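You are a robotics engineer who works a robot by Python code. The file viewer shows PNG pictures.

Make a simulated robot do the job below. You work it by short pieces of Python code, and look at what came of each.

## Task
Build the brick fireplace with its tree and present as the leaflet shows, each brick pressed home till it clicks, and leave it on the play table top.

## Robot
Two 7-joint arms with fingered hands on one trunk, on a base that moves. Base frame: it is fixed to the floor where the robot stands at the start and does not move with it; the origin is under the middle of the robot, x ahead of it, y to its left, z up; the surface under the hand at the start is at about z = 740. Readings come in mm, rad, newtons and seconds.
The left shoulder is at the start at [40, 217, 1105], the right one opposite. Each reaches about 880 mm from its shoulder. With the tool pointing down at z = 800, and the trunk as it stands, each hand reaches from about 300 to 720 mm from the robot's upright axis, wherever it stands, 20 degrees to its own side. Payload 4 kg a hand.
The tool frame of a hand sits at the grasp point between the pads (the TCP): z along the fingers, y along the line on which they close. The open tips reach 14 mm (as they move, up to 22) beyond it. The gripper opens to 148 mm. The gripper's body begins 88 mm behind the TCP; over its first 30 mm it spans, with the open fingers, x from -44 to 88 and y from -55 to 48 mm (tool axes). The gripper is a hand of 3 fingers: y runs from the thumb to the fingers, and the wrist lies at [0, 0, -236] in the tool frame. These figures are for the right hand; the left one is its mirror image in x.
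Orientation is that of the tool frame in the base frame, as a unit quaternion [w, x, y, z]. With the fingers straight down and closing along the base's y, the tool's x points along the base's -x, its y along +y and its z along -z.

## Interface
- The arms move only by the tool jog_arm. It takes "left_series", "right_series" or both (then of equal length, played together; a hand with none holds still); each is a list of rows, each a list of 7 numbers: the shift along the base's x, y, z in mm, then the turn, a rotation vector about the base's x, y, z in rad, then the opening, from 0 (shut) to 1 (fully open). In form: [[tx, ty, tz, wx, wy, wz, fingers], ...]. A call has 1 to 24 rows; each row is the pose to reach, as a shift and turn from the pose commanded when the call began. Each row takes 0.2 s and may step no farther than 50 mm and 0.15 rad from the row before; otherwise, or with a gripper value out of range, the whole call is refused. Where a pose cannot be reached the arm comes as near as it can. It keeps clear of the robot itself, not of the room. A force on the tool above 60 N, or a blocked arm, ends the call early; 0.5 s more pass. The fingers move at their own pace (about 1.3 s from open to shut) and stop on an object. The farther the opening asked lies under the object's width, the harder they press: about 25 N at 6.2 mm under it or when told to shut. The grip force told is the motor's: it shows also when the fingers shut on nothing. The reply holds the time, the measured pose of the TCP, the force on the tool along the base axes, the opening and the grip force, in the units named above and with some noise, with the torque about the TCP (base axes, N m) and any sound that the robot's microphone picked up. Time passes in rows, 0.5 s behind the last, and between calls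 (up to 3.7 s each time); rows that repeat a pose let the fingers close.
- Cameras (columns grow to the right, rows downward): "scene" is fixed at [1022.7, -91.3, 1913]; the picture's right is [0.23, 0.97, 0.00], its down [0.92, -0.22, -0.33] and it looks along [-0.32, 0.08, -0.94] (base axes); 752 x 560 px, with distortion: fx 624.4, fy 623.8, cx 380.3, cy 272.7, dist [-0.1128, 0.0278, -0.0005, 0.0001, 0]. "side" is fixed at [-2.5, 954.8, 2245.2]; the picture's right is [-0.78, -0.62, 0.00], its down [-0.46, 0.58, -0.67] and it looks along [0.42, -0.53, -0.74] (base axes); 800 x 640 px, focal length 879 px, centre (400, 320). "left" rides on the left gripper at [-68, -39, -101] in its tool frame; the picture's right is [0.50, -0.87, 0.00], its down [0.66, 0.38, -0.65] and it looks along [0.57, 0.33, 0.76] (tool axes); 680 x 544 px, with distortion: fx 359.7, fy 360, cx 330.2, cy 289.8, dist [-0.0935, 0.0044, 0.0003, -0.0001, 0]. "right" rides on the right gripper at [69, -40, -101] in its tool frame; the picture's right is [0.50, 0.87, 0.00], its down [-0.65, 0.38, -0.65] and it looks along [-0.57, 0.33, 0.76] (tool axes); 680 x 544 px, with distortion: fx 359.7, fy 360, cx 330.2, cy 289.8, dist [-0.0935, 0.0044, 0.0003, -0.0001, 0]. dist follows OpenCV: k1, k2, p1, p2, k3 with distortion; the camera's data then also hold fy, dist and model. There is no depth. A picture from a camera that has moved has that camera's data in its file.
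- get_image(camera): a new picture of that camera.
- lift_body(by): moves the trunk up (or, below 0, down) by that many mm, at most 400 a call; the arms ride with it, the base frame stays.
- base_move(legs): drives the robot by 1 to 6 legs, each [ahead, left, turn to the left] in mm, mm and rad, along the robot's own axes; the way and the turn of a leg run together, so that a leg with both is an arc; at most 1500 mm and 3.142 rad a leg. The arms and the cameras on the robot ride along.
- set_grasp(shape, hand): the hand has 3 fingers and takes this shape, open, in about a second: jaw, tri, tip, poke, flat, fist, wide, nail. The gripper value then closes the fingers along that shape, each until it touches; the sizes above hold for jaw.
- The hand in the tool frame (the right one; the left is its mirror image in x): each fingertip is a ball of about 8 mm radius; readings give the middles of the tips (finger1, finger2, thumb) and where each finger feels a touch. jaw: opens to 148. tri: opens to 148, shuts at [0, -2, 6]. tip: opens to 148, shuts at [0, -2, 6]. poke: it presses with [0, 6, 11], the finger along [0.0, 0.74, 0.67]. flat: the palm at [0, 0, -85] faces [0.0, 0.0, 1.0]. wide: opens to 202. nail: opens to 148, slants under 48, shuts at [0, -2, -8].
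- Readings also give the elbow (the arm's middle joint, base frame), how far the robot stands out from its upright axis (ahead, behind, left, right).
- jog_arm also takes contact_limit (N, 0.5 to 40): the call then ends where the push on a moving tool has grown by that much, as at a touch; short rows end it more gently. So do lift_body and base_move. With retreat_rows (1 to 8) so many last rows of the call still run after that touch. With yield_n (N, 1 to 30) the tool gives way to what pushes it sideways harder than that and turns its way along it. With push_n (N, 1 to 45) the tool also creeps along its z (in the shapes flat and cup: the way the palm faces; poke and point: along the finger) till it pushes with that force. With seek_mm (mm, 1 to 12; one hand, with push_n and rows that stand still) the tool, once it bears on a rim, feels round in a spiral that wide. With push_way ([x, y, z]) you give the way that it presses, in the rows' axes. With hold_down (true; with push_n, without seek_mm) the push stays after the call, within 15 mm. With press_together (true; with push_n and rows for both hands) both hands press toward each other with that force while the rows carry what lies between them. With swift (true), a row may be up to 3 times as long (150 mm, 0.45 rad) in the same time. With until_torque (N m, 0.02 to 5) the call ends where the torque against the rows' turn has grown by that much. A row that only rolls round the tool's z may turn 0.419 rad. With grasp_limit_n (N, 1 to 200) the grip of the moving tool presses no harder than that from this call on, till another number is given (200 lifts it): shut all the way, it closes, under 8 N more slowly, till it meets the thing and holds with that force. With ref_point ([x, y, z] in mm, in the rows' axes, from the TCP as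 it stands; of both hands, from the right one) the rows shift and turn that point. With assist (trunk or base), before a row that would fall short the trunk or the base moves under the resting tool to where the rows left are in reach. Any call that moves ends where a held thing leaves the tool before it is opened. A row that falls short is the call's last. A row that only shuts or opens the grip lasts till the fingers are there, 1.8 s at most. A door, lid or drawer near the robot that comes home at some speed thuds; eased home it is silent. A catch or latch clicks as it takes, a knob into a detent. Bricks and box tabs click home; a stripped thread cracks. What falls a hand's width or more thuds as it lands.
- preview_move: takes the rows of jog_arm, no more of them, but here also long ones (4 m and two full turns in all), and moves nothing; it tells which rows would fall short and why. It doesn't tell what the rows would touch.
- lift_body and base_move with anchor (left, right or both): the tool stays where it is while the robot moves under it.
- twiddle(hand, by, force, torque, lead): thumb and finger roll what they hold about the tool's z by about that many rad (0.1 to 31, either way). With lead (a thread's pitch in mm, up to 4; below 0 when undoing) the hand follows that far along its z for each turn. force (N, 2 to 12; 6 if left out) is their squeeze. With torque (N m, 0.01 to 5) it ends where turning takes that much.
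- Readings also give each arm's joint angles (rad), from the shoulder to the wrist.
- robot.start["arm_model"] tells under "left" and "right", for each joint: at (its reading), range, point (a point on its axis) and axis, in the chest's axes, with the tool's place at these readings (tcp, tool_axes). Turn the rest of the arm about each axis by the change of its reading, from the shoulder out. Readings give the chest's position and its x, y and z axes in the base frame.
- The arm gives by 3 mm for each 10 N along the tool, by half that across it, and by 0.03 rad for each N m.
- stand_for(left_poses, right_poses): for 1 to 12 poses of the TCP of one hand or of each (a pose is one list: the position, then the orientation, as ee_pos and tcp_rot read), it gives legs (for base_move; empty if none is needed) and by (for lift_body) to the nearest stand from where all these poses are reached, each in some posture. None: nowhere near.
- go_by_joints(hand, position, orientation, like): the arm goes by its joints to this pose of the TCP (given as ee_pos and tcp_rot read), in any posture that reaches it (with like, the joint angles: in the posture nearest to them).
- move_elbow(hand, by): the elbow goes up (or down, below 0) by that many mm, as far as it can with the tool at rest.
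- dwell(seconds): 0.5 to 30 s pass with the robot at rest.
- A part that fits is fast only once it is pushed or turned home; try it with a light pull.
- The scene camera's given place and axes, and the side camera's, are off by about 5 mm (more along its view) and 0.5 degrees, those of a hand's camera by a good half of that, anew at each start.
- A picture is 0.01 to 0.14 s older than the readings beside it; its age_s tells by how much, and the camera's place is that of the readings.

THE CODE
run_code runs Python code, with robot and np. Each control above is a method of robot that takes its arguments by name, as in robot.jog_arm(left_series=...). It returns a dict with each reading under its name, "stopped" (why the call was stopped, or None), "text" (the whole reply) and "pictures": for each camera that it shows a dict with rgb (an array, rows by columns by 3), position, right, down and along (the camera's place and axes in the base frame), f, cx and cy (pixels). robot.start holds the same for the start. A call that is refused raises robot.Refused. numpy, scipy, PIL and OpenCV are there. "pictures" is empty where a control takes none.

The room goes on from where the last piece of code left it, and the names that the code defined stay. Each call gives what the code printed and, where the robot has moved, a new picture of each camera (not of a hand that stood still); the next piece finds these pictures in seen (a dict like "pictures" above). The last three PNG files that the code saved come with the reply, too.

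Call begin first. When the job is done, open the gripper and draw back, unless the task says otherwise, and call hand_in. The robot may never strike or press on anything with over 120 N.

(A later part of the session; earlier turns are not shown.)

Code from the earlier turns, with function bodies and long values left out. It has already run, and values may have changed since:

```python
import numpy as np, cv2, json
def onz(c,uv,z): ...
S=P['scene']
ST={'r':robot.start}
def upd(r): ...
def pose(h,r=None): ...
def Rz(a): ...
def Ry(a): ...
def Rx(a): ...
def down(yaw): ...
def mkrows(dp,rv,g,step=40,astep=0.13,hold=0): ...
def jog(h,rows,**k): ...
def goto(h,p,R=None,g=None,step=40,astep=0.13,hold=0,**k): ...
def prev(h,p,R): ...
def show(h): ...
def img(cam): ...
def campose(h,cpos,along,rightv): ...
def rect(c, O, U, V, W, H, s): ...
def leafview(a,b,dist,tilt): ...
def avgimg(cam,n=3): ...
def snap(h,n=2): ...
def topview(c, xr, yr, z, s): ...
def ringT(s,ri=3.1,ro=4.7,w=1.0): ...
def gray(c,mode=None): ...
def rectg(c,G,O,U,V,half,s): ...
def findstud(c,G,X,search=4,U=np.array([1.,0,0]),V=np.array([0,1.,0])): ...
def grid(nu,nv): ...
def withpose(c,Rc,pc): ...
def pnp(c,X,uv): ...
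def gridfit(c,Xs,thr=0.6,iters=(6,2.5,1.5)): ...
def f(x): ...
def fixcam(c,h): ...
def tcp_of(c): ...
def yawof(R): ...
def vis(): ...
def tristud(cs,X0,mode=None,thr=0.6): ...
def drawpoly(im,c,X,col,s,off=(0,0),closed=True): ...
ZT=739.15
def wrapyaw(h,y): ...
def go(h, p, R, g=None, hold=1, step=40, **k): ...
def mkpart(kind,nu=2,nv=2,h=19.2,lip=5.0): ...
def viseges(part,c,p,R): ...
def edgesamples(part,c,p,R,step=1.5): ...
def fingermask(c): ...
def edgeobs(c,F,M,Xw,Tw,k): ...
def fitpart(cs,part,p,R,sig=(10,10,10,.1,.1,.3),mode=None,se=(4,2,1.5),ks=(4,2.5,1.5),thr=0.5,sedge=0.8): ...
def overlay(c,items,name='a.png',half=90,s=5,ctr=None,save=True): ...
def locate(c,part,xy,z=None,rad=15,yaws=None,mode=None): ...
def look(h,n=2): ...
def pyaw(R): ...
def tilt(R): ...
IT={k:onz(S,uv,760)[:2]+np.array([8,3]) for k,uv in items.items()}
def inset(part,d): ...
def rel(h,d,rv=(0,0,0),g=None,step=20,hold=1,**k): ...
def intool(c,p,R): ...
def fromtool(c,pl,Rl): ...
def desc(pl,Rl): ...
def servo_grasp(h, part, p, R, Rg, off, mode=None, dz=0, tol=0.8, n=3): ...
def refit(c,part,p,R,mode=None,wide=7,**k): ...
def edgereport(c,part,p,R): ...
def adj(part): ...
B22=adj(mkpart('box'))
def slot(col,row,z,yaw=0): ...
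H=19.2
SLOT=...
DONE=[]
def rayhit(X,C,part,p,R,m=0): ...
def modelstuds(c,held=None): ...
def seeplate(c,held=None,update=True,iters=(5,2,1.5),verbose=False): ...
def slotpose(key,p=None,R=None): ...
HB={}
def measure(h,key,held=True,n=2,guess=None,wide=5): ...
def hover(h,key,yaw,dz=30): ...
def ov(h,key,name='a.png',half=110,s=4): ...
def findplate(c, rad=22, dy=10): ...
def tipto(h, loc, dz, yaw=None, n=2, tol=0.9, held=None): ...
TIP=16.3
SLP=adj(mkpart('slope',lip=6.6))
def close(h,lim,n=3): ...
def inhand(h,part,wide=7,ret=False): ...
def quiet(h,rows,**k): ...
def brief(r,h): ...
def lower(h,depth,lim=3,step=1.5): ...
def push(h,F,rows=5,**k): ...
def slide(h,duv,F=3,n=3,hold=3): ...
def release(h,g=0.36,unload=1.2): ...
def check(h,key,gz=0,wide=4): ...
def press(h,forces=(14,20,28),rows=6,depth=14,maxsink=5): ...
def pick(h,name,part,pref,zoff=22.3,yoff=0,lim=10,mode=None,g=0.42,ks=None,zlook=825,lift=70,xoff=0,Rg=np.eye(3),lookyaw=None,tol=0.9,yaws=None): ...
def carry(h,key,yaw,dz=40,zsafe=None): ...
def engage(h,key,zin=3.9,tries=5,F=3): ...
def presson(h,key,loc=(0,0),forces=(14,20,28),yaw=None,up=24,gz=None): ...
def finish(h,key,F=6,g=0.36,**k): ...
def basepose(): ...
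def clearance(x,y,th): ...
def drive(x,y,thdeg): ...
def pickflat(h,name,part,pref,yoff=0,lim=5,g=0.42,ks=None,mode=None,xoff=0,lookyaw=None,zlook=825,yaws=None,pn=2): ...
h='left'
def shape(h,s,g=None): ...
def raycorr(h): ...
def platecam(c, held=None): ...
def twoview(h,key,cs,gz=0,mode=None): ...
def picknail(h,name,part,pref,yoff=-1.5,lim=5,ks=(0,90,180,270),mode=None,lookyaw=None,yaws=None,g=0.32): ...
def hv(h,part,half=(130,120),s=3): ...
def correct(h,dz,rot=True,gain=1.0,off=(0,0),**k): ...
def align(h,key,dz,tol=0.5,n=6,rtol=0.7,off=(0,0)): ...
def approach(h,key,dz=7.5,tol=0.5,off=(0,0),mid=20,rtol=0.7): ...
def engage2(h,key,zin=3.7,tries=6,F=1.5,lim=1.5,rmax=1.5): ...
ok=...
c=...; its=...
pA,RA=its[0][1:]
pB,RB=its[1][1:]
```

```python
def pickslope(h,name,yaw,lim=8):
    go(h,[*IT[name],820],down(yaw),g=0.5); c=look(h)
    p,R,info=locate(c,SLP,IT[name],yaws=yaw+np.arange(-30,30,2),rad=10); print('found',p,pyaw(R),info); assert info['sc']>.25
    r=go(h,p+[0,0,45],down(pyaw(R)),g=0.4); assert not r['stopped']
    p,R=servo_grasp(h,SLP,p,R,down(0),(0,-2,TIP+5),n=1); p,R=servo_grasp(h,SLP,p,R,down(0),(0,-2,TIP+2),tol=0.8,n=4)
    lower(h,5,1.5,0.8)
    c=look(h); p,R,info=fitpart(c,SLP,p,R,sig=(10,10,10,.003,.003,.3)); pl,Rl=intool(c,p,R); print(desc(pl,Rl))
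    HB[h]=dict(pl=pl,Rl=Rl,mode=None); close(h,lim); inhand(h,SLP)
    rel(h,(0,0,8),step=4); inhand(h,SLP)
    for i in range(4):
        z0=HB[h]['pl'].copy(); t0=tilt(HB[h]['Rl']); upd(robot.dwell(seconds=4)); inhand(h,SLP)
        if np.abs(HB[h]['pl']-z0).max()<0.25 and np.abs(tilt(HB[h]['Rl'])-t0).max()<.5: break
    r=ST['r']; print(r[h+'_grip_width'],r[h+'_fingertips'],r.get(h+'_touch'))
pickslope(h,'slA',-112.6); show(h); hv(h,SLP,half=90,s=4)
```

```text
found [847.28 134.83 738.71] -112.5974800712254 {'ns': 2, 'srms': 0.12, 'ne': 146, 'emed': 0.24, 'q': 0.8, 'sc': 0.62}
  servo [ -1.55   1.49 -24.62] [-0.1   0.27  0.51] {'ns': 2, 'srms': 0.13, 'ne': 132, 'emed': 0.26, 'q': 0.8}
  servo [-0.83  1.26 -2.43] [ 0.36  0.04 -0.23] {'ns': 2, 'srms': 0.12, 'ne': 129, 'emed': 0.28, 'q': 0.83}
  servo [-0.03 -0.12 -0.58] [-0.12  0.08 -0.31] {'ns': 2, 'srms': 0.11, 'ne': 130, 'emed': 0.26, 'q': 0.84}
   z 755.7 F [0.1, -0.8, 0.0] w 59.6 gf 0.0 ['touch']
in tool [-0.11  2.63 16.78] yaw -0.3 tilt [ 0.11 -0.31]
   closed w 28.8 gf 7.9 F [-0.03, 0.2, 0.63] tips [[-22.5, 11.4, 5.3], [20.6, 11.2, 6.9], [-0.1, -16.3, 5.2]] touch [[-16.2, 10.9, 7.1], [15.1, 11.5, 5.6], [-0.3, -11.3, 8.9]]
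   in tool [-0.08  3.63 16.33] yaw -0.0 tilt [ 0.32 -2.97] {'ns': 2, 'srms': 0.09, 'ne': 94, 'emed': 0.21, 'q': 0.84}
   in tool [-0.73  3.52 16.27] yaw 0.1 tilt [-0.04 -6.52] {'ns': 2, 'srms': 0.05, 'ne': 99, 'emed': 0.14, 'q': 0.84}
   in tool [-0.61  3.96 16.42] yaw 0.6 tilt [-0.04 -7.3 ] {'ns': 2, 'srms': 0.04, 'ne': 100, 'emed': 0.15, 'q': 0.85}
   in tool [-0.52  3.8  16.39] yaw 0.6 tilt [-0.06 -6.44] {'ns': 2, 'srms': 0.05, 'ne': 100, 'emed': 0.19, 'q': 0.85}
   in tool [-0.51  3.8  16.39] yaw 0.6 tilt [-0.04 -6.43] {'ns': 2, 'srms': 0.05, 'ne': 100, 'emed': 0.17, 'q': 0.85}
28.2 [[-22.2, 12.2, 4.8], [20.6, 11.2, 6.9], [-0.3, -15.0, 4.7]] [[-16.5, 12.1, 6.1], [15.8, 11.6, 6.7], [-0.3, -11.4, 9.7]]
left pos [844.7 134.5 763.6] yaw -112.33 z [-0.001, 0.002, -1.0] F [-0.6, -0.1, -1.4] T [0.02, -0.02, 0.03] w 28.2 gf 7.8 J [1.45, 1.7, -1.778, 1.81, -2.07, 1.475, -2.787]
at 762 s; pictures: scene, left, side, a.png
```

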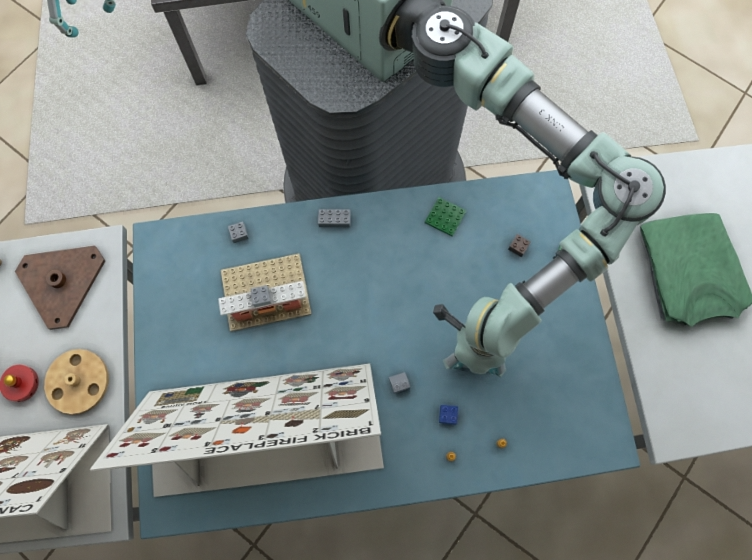

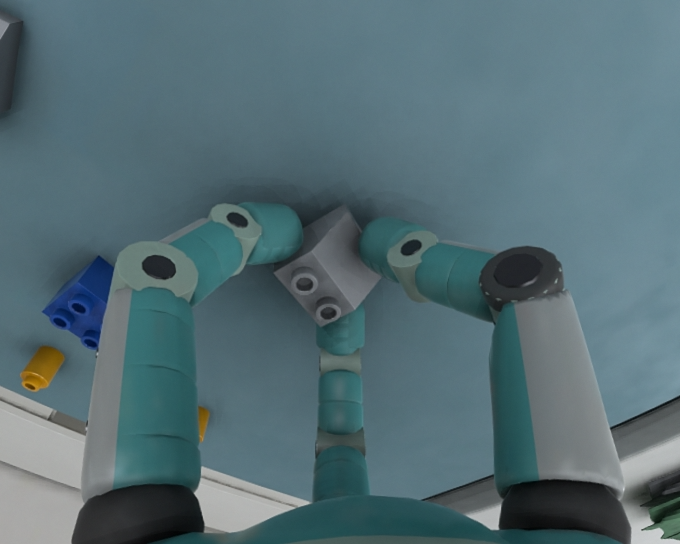

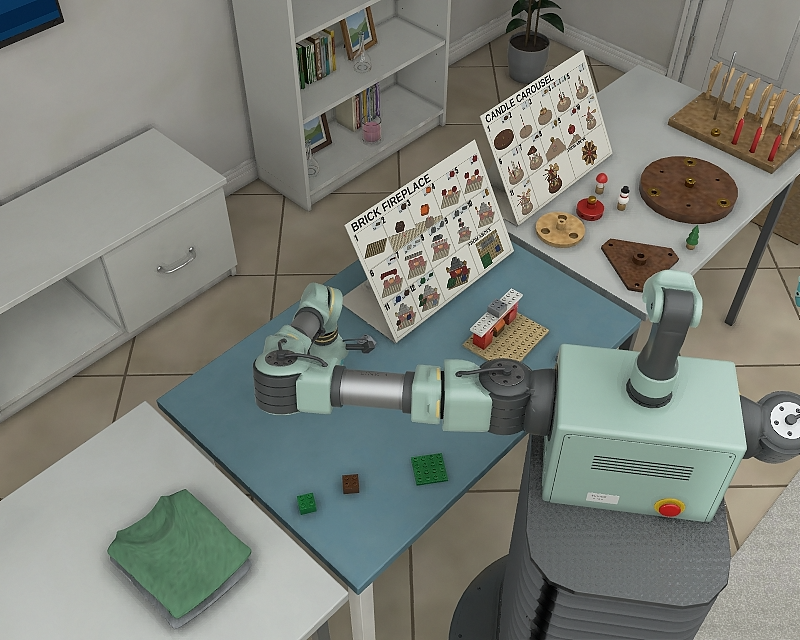

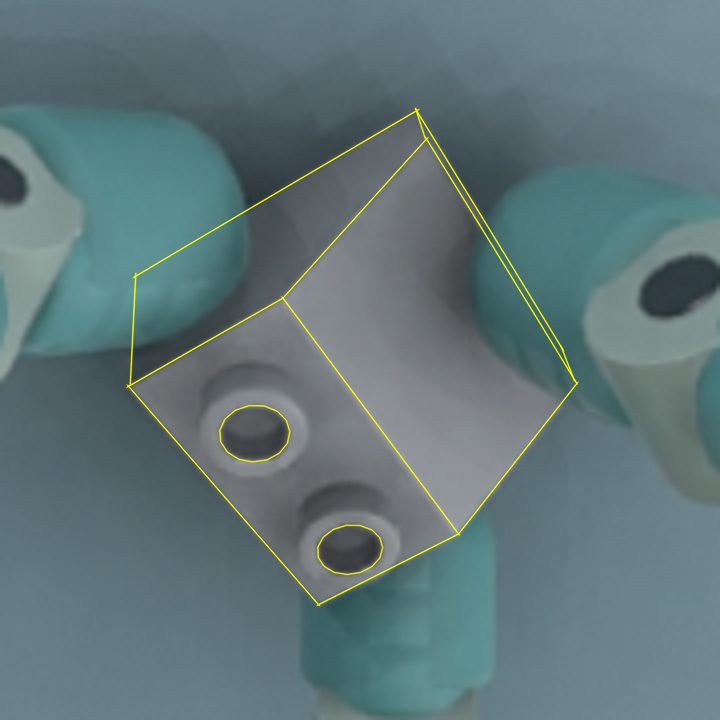

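```python
rel(h,(0,0,125),step=18,hold=0); go(h,[700,90,890],down(-30),step=25,hold=0); inhand(h,SLP)
pt,Rt=hover(h,'sR',-2,40); r=go(h,pt,Rt,step=20); show(h)
measure(h,'sR'); correct(h,26,off=(2.5,0)); measure(h,'sR'); correct(h,9,off=(2,0))
align(h,'sR',7.0,off=(0.7,0),tol=0.55); ov(h,'sR')
```

```text
in tool [-0.46  3.13 16.23] yaw 0.6 tilt [-0.18 -9.11] {'ns': 2, 'srms': 0.06, 'ne': 84, 'emed': 0.15, 'q': 0.73}
left pos [ 653.4 -254.3  866.8] yaw -1.01 z [-0.007, -0.157, -0.988] F [-0.1, -1.3, 0.2] T [0.04, 0.02, 0.02] w 28.4 gf 8.4 J [1.337, 0.77, -1.215, 1.782, -2.443, 2.016, -0.253]
 err uvz [ 0.07 -0.15 40.3 ] rot [-0.41  1.11 -0.03] | b 2 0.04 79 0.16 | pl 18 0.1 [-0.2, -0.3, 0.3] -0.01 | in tool [-0.68  3.59 16.54] yaw 0.6 tilt [  0.3  -10.17]
 err uvz [ 1.62  0.44 26.17] rot [ 0.22 -0.37  0.28] | b 2 0.05 83 0.2 | pl 14 0.15 [0.4, -0.7, 0.2] -0.01 | in tool [-0.75  4.   16.5 ] yaw 0.8 tilt [-0.1 -9.9]
 err uvz [2.39 0.65 9.16] rot [ 0.63 -0.05  0.26] | b 2 0.01 82 0.16 | pl 10 0.18 [0.2, 0.9, -0.1] -0.01 | in tool [-1.13  3.79 16.08] yaw 0.7 tilt [-0.51 -9.68]
 err uvz [0.97 0.14 6.65] rot [ 0.13  0.73 -0.18] | b 2 0.02 77 0.14 | pl 12 0.16 [0.1, -2.1, 0.1] 0.13 | in tool [-1.24  3.86 16.13] yaw 0.7 tilt [ -0.57 -10.36]
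 err uvz [ 0.15 -0.11  6.95] rot [-0.5  -0.05 -0.86] | b 2 0.02 85 0.13 | pl 11 0.16 [-0.3, 0.7, -0.3] -0.16 | in tool [-1.23  4.14 16.24] yaw 0.2 tilt [ -0.17 -10.22]
 err uvz [ 1.17 -0.65  7.11] rot [-0.5   1.65  0.63] | b 2 0.03 80 0.14 | pl 13 0.12 [0.1, 0.6, -0.6] 0.01 | in tool [-0.79  3.28 16.55] yaw 0.7 tilt [  0.26 -12.  ]
 err uvz [ 0.58 -0.06  6.68] rot [ 0.35 -0.14 -0.14] | b 2 0.03 81 0.16 | pl 13 0.19 [0.5, -0.1, 0.3] -0.05 | in tool [-0.95  3.73 16.56] yaw 0.4 tilt [ -0.   -11.94]
at 776 s; pictures: scene, left, side, a.png
```

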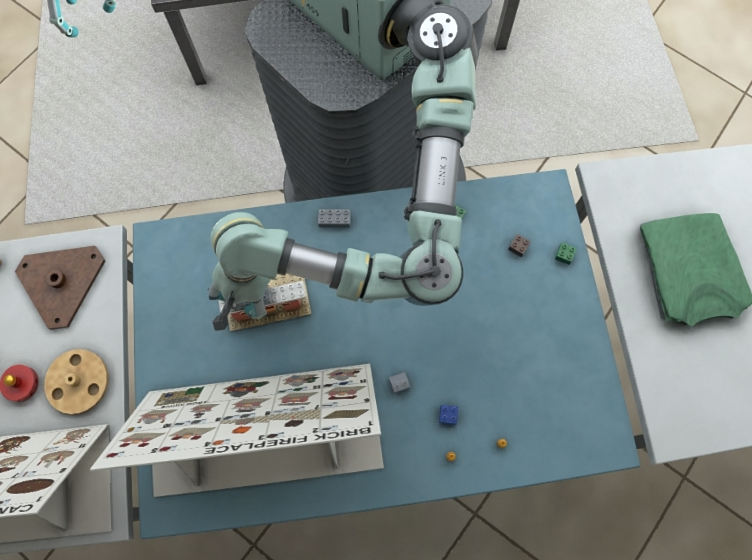

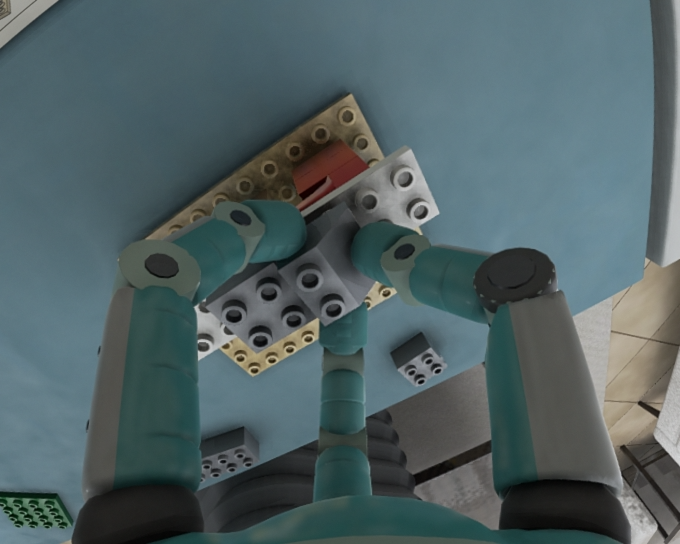

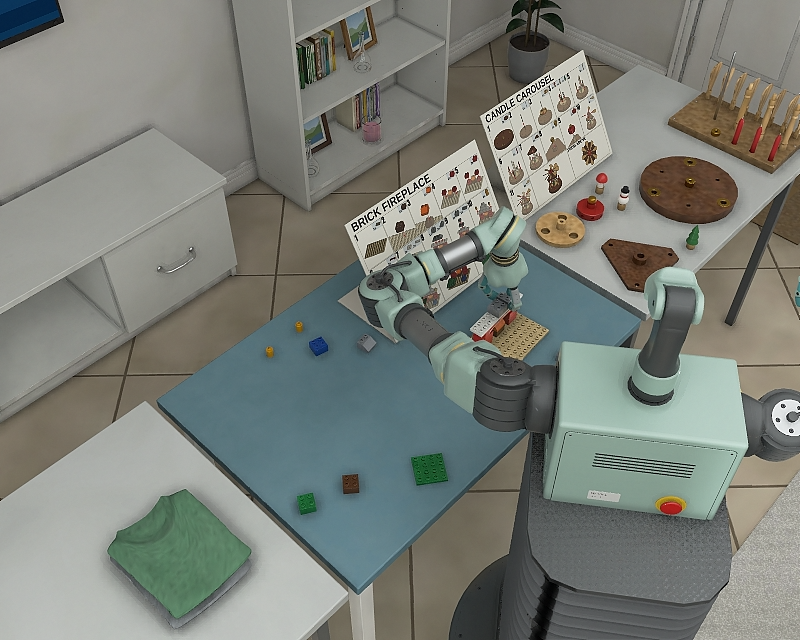

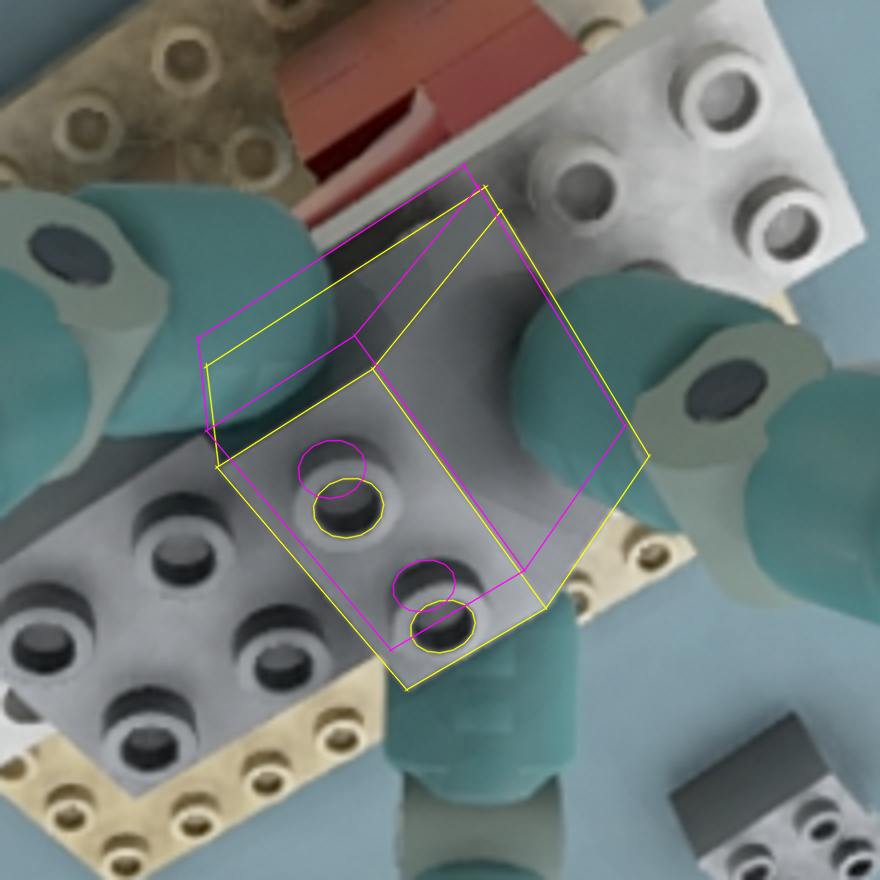

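```python
measure(h,'sR'); ok=engage2(h,'sR',tries=3,F=2.5,lim=2,zin=3.8,rmax=2.5); print(ok,raycorr(h)); ov(h,'sR')
```

```text
err uvz [ 0.58 -0.05  6.68] rot [ 0.37 -0.16 -0.13] | b 2 0.03 81 0.16 | pl 13 0.2 [0.1, -0.0, 0.3] -0.0 | in tool [-0.96  3.72 16.57] yaw 0.4 tilt [ -0.02 -11.92]
   z 831.1 F [0.6, 0.0, 0.9] w 26.7 gf 7.7 ['touch']
 err uvz [0.56 0.22 5.1 ] rot [ 0.47 -0.16  0.2 ] | b 2 0.02 78 0.15 | pl 14 0.12 [-0.7, 0.1, -0.1] 0.11 | in tool [-0.85  4.01 16.47] yaw 0.7 tilt [ -0.12 -11.84]
   z 830.2 F [0.09, -1.35, 2.67] w 28.1 gf 7.8 []
 err uvz [0.03 0.03 4.99] rot [ 0.79 -0.64 -0.17] | b 2 0.01 83 0.11 | pl 13 0.1 [0.7, 0.3, -0.5] -0.1 | in tool [-1.02  3.71 16.23] yaw 0.3 tilt [ -0.42 -11.39]
   z 830.8 F [0.02, -1.47, 2.52] w 28.1 gf 8.3 []
 err uvz [0.05 0.12 5.11] rot [ 0.87 -0.7  -0.17] | b 2 0.01 83 0.1 | pl 13 0.07 [-0.0, 0.1, -0.0] 0.03 | in tool [-1.08  3.6  16.17] yaw 0.3 tilt [ -0.48 -11.3 ]
   z 830.9 F [0.16, -1.43, 2.74] w 27.0 gf 7.9 []
 err uvz [-0.02  0.16  5.05] rot [ 0.89 -0.28 -0.02] | b 2 0.02 82 0.12 | pl 13 0.09 [0.0, 0.1, 0.0] 0.0 | in tool [-1.16  3.78 16.19] yaw 0.4 tilt [ -0.49 -11.72]
False [-0.05  0.01  4.79]
at 782 s; pictures: scene, side, a.png
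```

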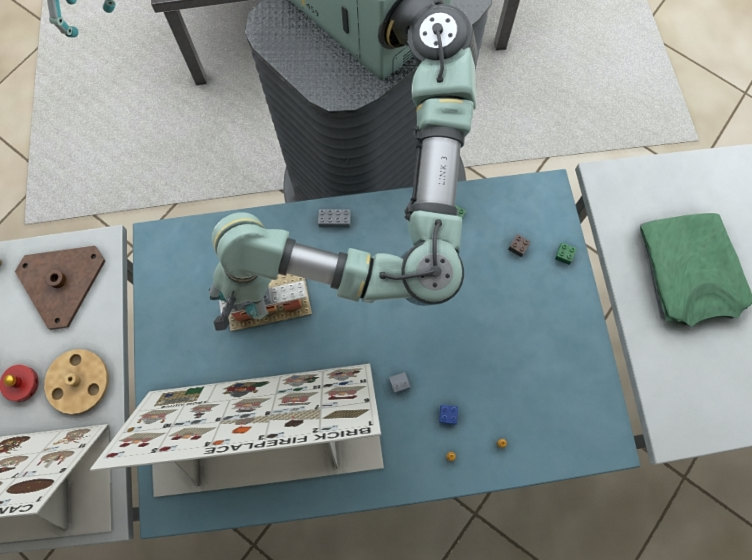

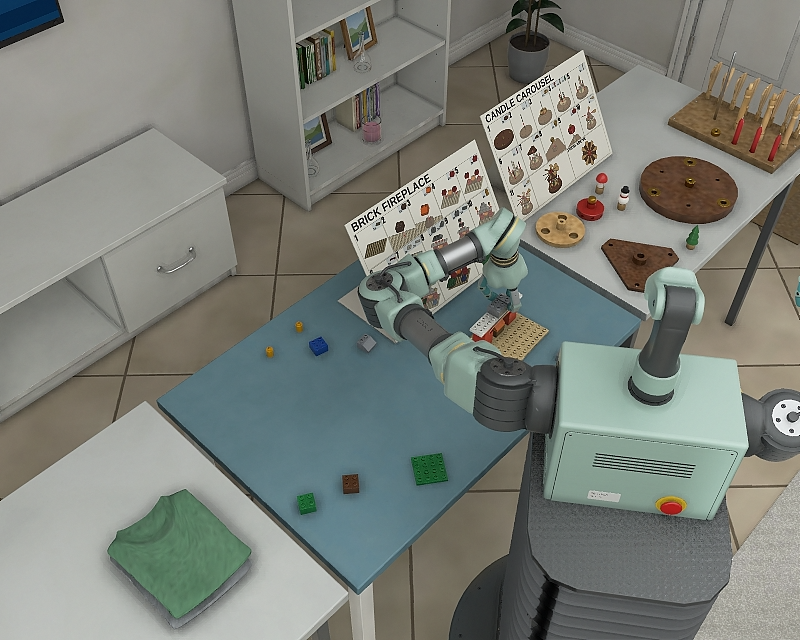

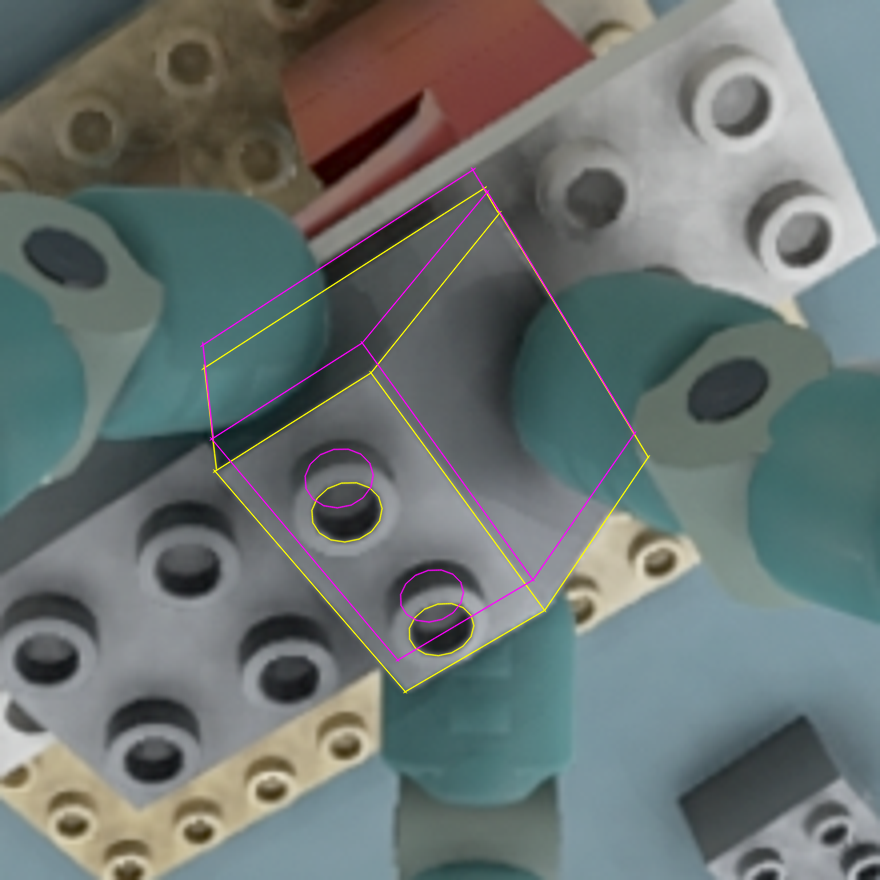

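```python
for d in [(0.5,0.8),(0,-1.6),(0.4,0.0),(0,1.4)]:
    slide(h,d,2.5); e,er=measure(h,'sR')
    if e[2]<4.0: break
print(raycorr(h)); ov(h,'sR')
```

```text
z 830.9 F [0.08, -1.43, 2.57] w 27.6 gf 8.2 []
 err uvz [-0.01  0.17  5.1 ] rot [ 0.83 -0.37 -0.04] | b 2 0.02 85 0.11 | pl 15 0.1 [-0.0, 0.2, -0.0] 0.02 | in tool [-1.15  3.98 16.24] yaw 0.4 tilt [ -0.45 -11.66]
   z 831.4 F [0.73, -0.85, 2.57] w 27.1 gf 8.4 []
 err uvz [0.01 0.19 5.05] rot [ 0.95 -0.44 -0.2 ] | b 2 0.03 84 0.13 | pl 14 0.08 [-0.7, 1.7, 0.1] -0.17 | in tool [-1.56  4.21 16.17] yaw 0.1 tilt [ -0.55 -11.57]
   z 831.4 F [0.83, -0.5, 2.37] w 28.4 gf 7.9 []
 err uvz [0.09 0.11 5.07] rot [ 0.87 -0.84 -0.19] | b 2 0.02 83 0.11 | pl 14 0.14 [-0.3, 0.6, 0.1] -0.01 | in tool [-1.56  4.24 16.12] yaw 0.1 tilt [ -0.48 -11.18]
   z 830.7 F [-0.23, 0.08, 1.23] w 28.8 gf 7.6 []
 err uvz [0.43 1.01 4.61] rot [ 0.32 -1.46 -0.24] | b 2 0.02 79 0.11 | pl 15 0.12 [-1.1, -0.6, -0.3] -0.02 | in tool [-1.01  4.6  16.04] yaw 0.2 tilt [ -0.03 -10.58]
[ 0.18 -0.04  2.74]
at 787 s; pictures: scene, side, a.png
```

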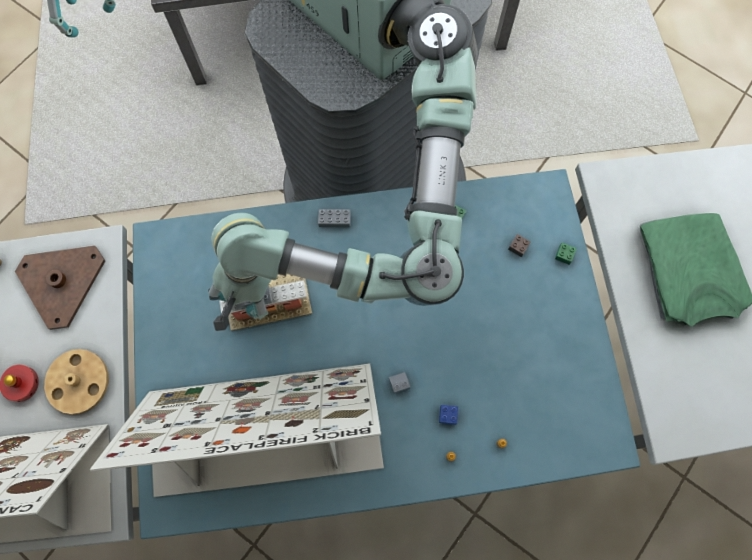

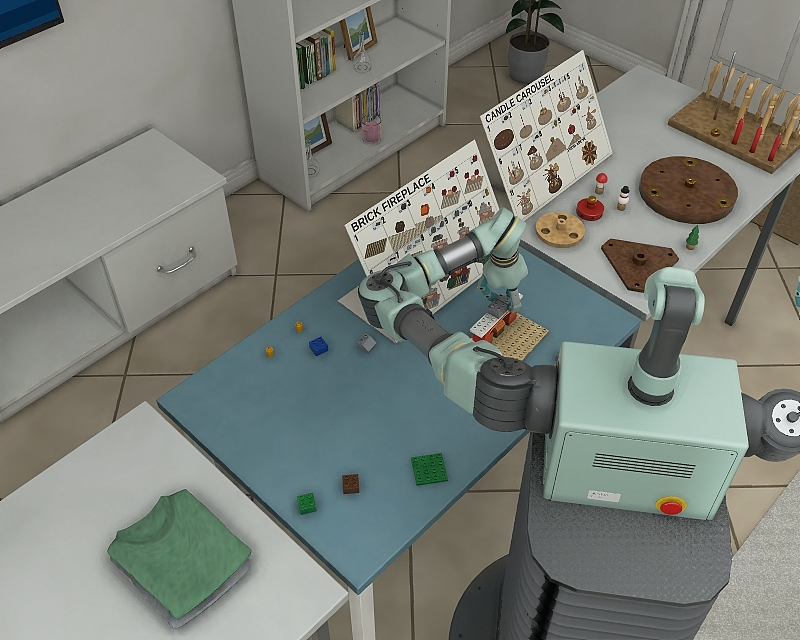

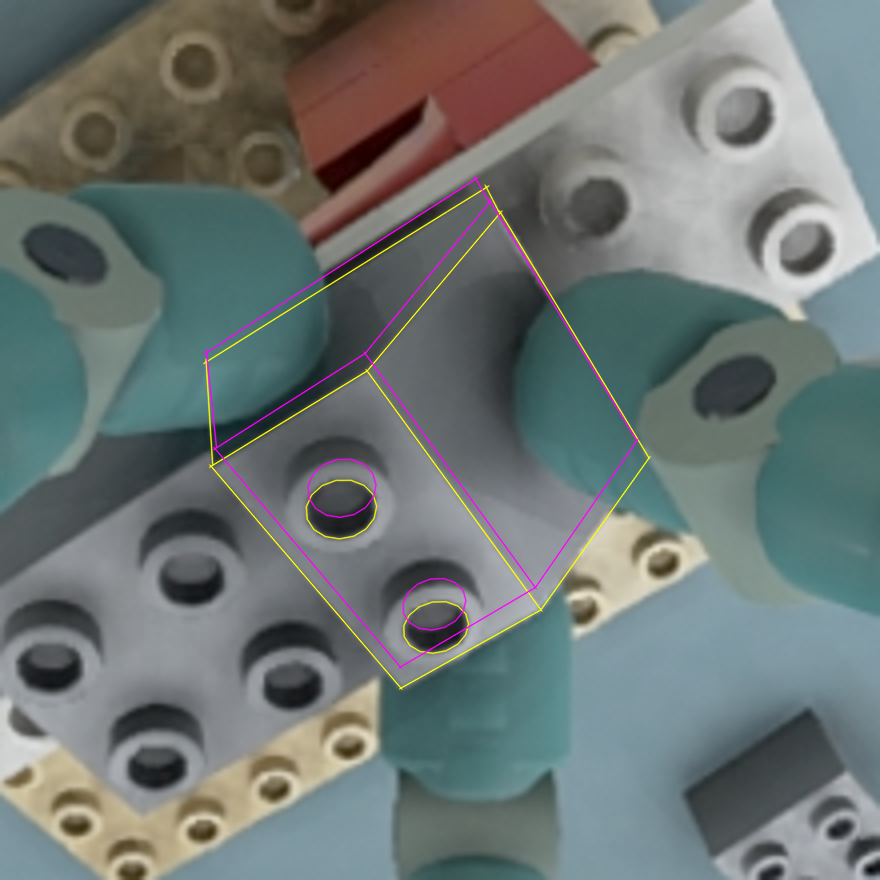

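```python
push(h,4,6); e,er=measure(h,'sR'); print(raycorr(h)); ov(h,'sR')
```

```text
z 830.3 F [-0.27, 0.17, 3.64] w 29.0 gf 7.6 []
 err uvz [0.42 1.04 4.4 ] rot [ 0.3  -1.63 -0.28] | b 2 0.03 81 0.12 | pl 14 0.15 [-0.5, -0.3, 0.2] 0.14 | in tool [-1.18  4.48 15.59] yaw 0.1 tilt [  0.06 -10.46]
[ 0.16 -0.04  2.48]
at 789 s; pictures: scene, side, a.png
```

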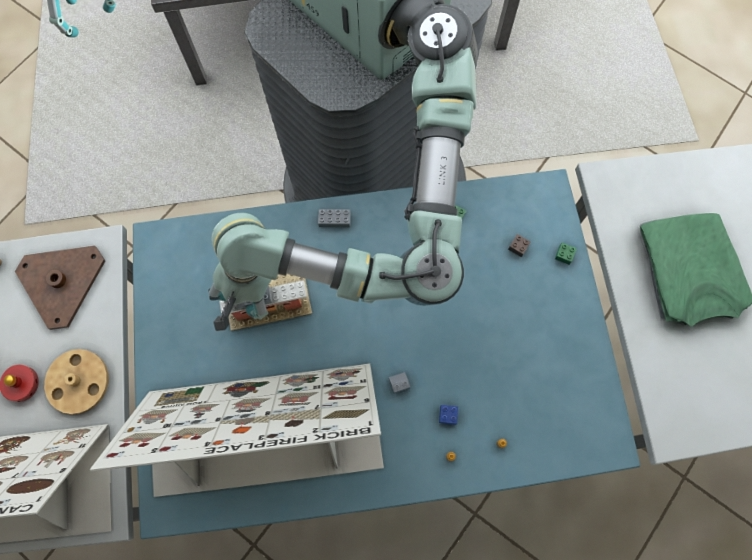

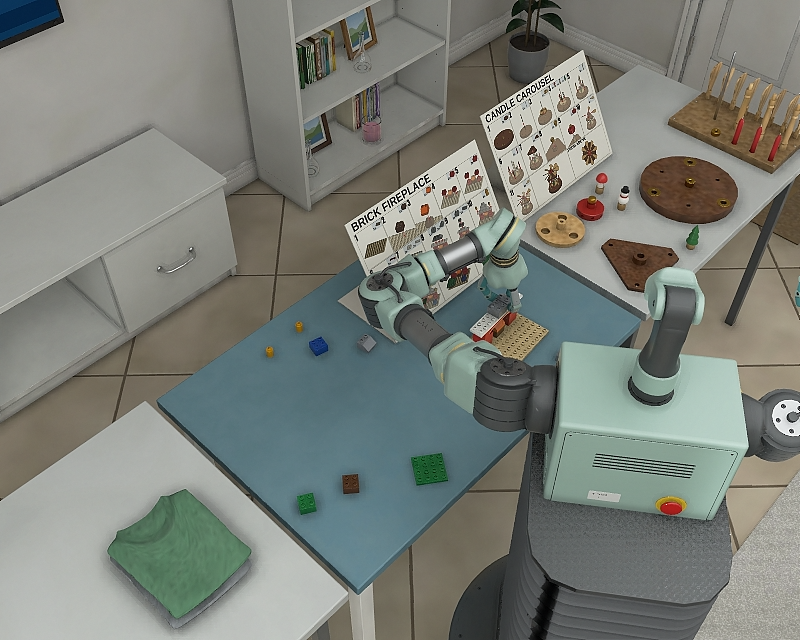

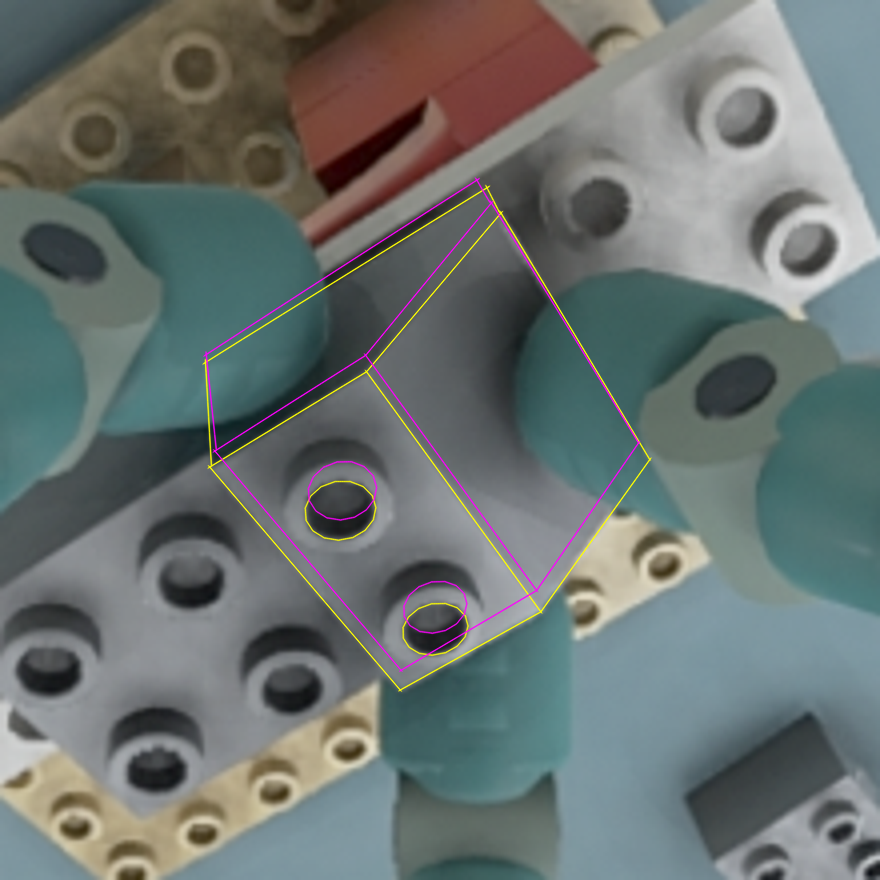

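```python
release(h,0.36,unload=1.2); rel(h,(0,0,36),step=10); jog(h,[[0,0,0,0,0,0,0.6]]*2); check(h,'sR',3.3); c1_=HB[h]['c']
p0,_=pose(h); go(h,p0,down(-120)); c2_=look(h)
cs,p,R=twoview(h,'sR',[c1_,c2_],3.3); twoview(h,'gM',[c1_,c2_],0); overlay(cs[1],[(SLP,p,R)],half=70,s=5);
```

```text
z 829.0 F [-0.07, 0.06, 0.9] w 53.0 gf 0.1 []
 err uvz [0.07 0.57 3.9 ] rot [ 0.22 -1.11 -0.2 ] | b 2 0.07 127 0.16 | pl 34 0.08 [1.0, 0.1, -0.4] -0.11 
sR multi-view err [0.01 0.28 3.33] [ 0.16 -1.26 -0.15] {'ns': 4, 'srms': 0.09, 'ne': 257, 'emed': 0.21, 'q': 0.76}
gM multi-view err [-0.12  0.24 -0.05] [ 0.59  0.23 -0.01] {'ns': 8, 'srms': 0.06, 'ne': 247, 'emed': 0.28, 'q': 0.69}
at 797 s; pictures: scene, left, side, a.png
```

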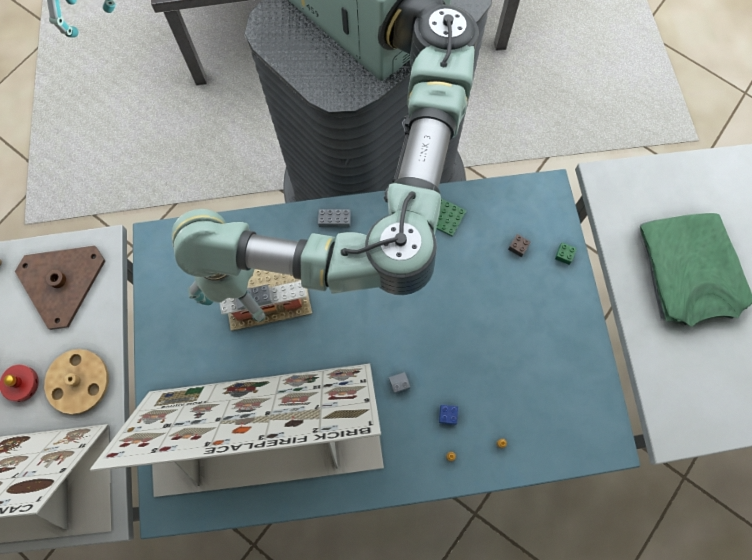

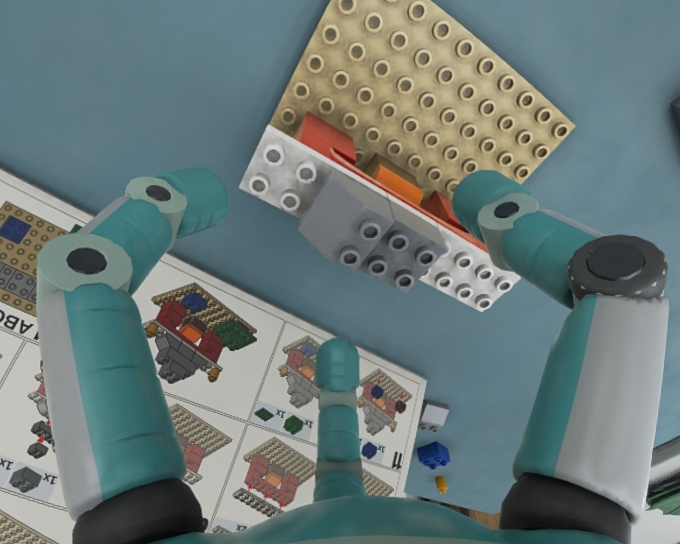

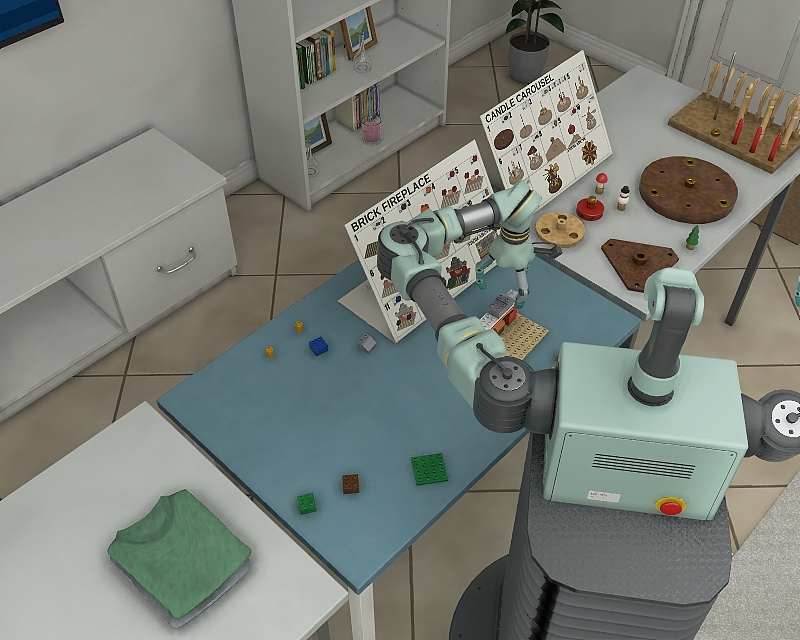

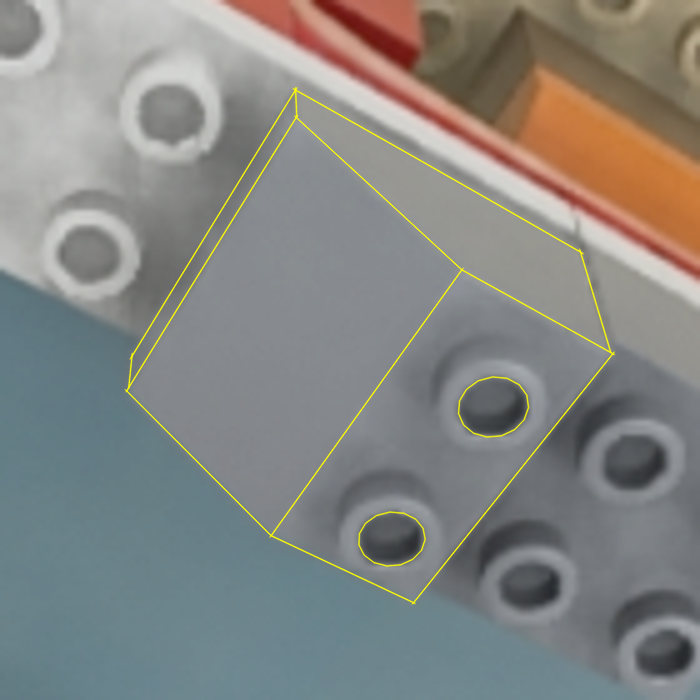

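```python
def pressslope(h,key,yaw,y=-6.5,forces=(8,12,16,20,25)):
    jog(h,[[0,0,0,0,0,0,0]]*2,grasp_limit_n=200)
    tipto(h,SLOT[key][1]+SLOT[key][2]@np.array([0,y,H+2.3+3]),8,yaw=yaw,held=(SLP,*slotpose(key)),tol=0.6,n=4)
    r=lower(h,13,3,1.5); z0=r[h+'_ee_pos'][2]; ok=False
    for F in forces:
        r=push(h,F,4)
        if 'click' in r['text']: ok=True; break
        if r[h+'_ee_pos'][2]<z0-6: print('sank too far'); break
    print(r[h+'_fingertips'],r.get(h+'_touch'))
    rel(h,(0,0,30),step=8); jog(h,[[0,0,0,0,0,0,0.6]]*2); check(h,key,0.5); print(ok,raycorr(h)); return ok
p0,_=pose(h); go(h,p0,down(-61))
ok=pressslope(h,'sR',-61); ov(h,'sR')
```

```text
z 850.1 F [0.0, -0.7, 0.2] w 0.0 gf 25.6 ['touch']
   z 846.2 F [-0.23, -0.36, 4.51] w 0.0 gf 24.9 []
   z 844.3 F [0.38, -0.47, 9.09] w 0.0 gf 24.8 []
   z 840.2 F [-0.05, -1.05, 11.7] w 0.0 gf 25.1 ['heard: click']
[[-4.9, 3.8, 6.9], [5.6, 3.5, 4.8], [0.4, -3.2, 6.1]] None
 err uvz [0.45 0.35 0.25] rot [ 0.94 -1.23 -0.48] | b 2 0.1 107 0.15 | pl 49 0.1 [-0.1, 4.4, -0.2] 0.26 
True [-0.01  0.33 -0.52]
at 813 s; pictures: scene, left, side, a.png
```

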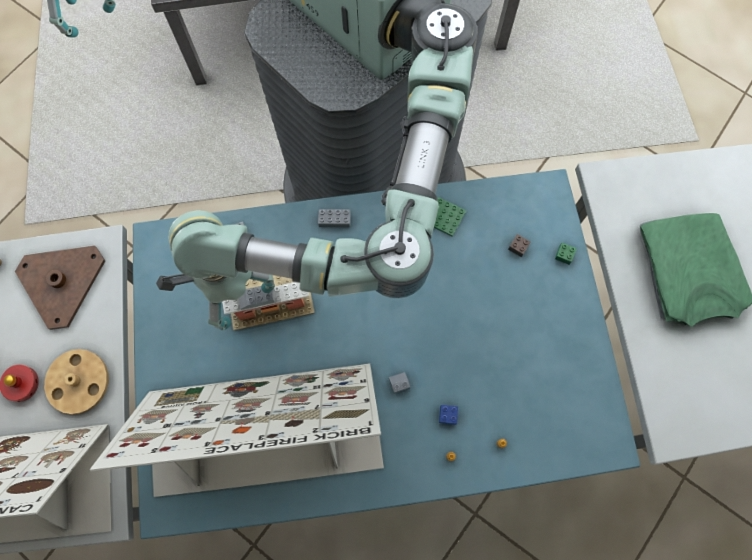

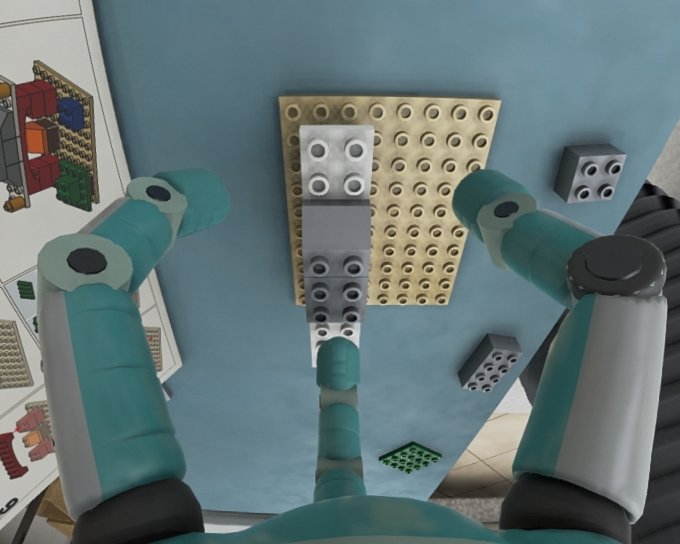

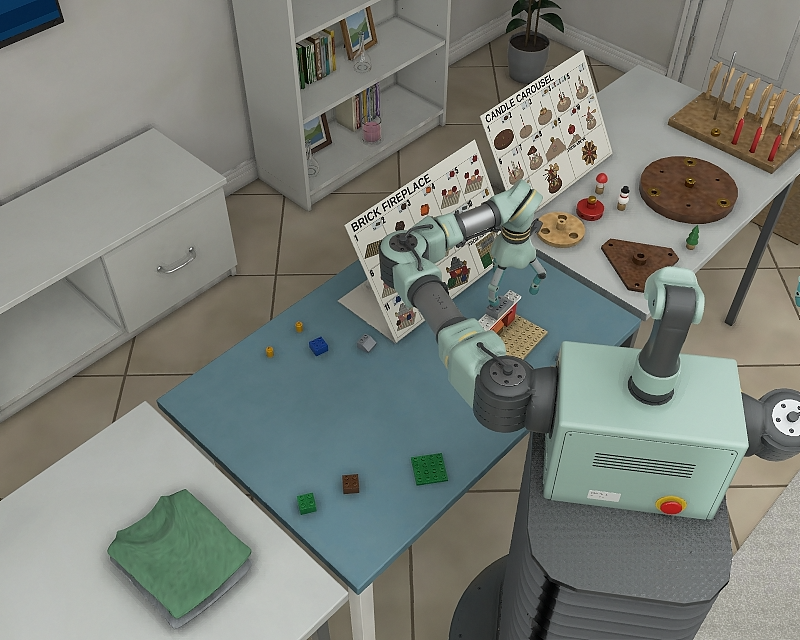

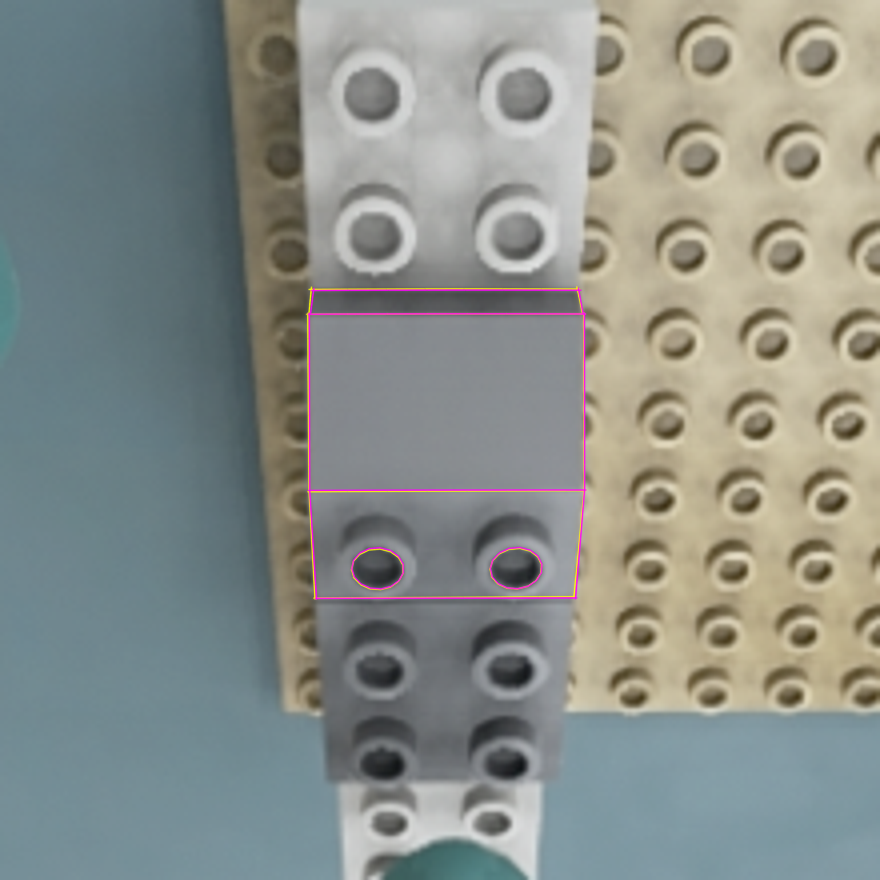

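```python
DONE.append('sR')
rel(h,(0,0,25),hold=0); go(h,[700,90,900],down(30),g=0,hold=0)
Rd=Rx(-20)@down(60); print(Rd[:,2])
go(h,[850,60,830],Rd); 
go(h,[866,-10.5,792],Rd,step=15); show(h)
c=look(h); overlay(c,[(SLP,pB,RB)],half=120,s=3);
```

```text
[ 0.   -0.34 -0.94]
left pos [864.  -12.1 791.8] yaw 61.38 z [-0.004, -0.345, -0.939] F [-0.4, 0.4, 0.4] T [-0.03, 0.0, -0.04] w 0.0 gf 25.1 J [1.307, 1.531, -1.569, 1.684, -1.784, 1.147, 0.311]
at 820 s; pictures: scene, left, side, a.png
```

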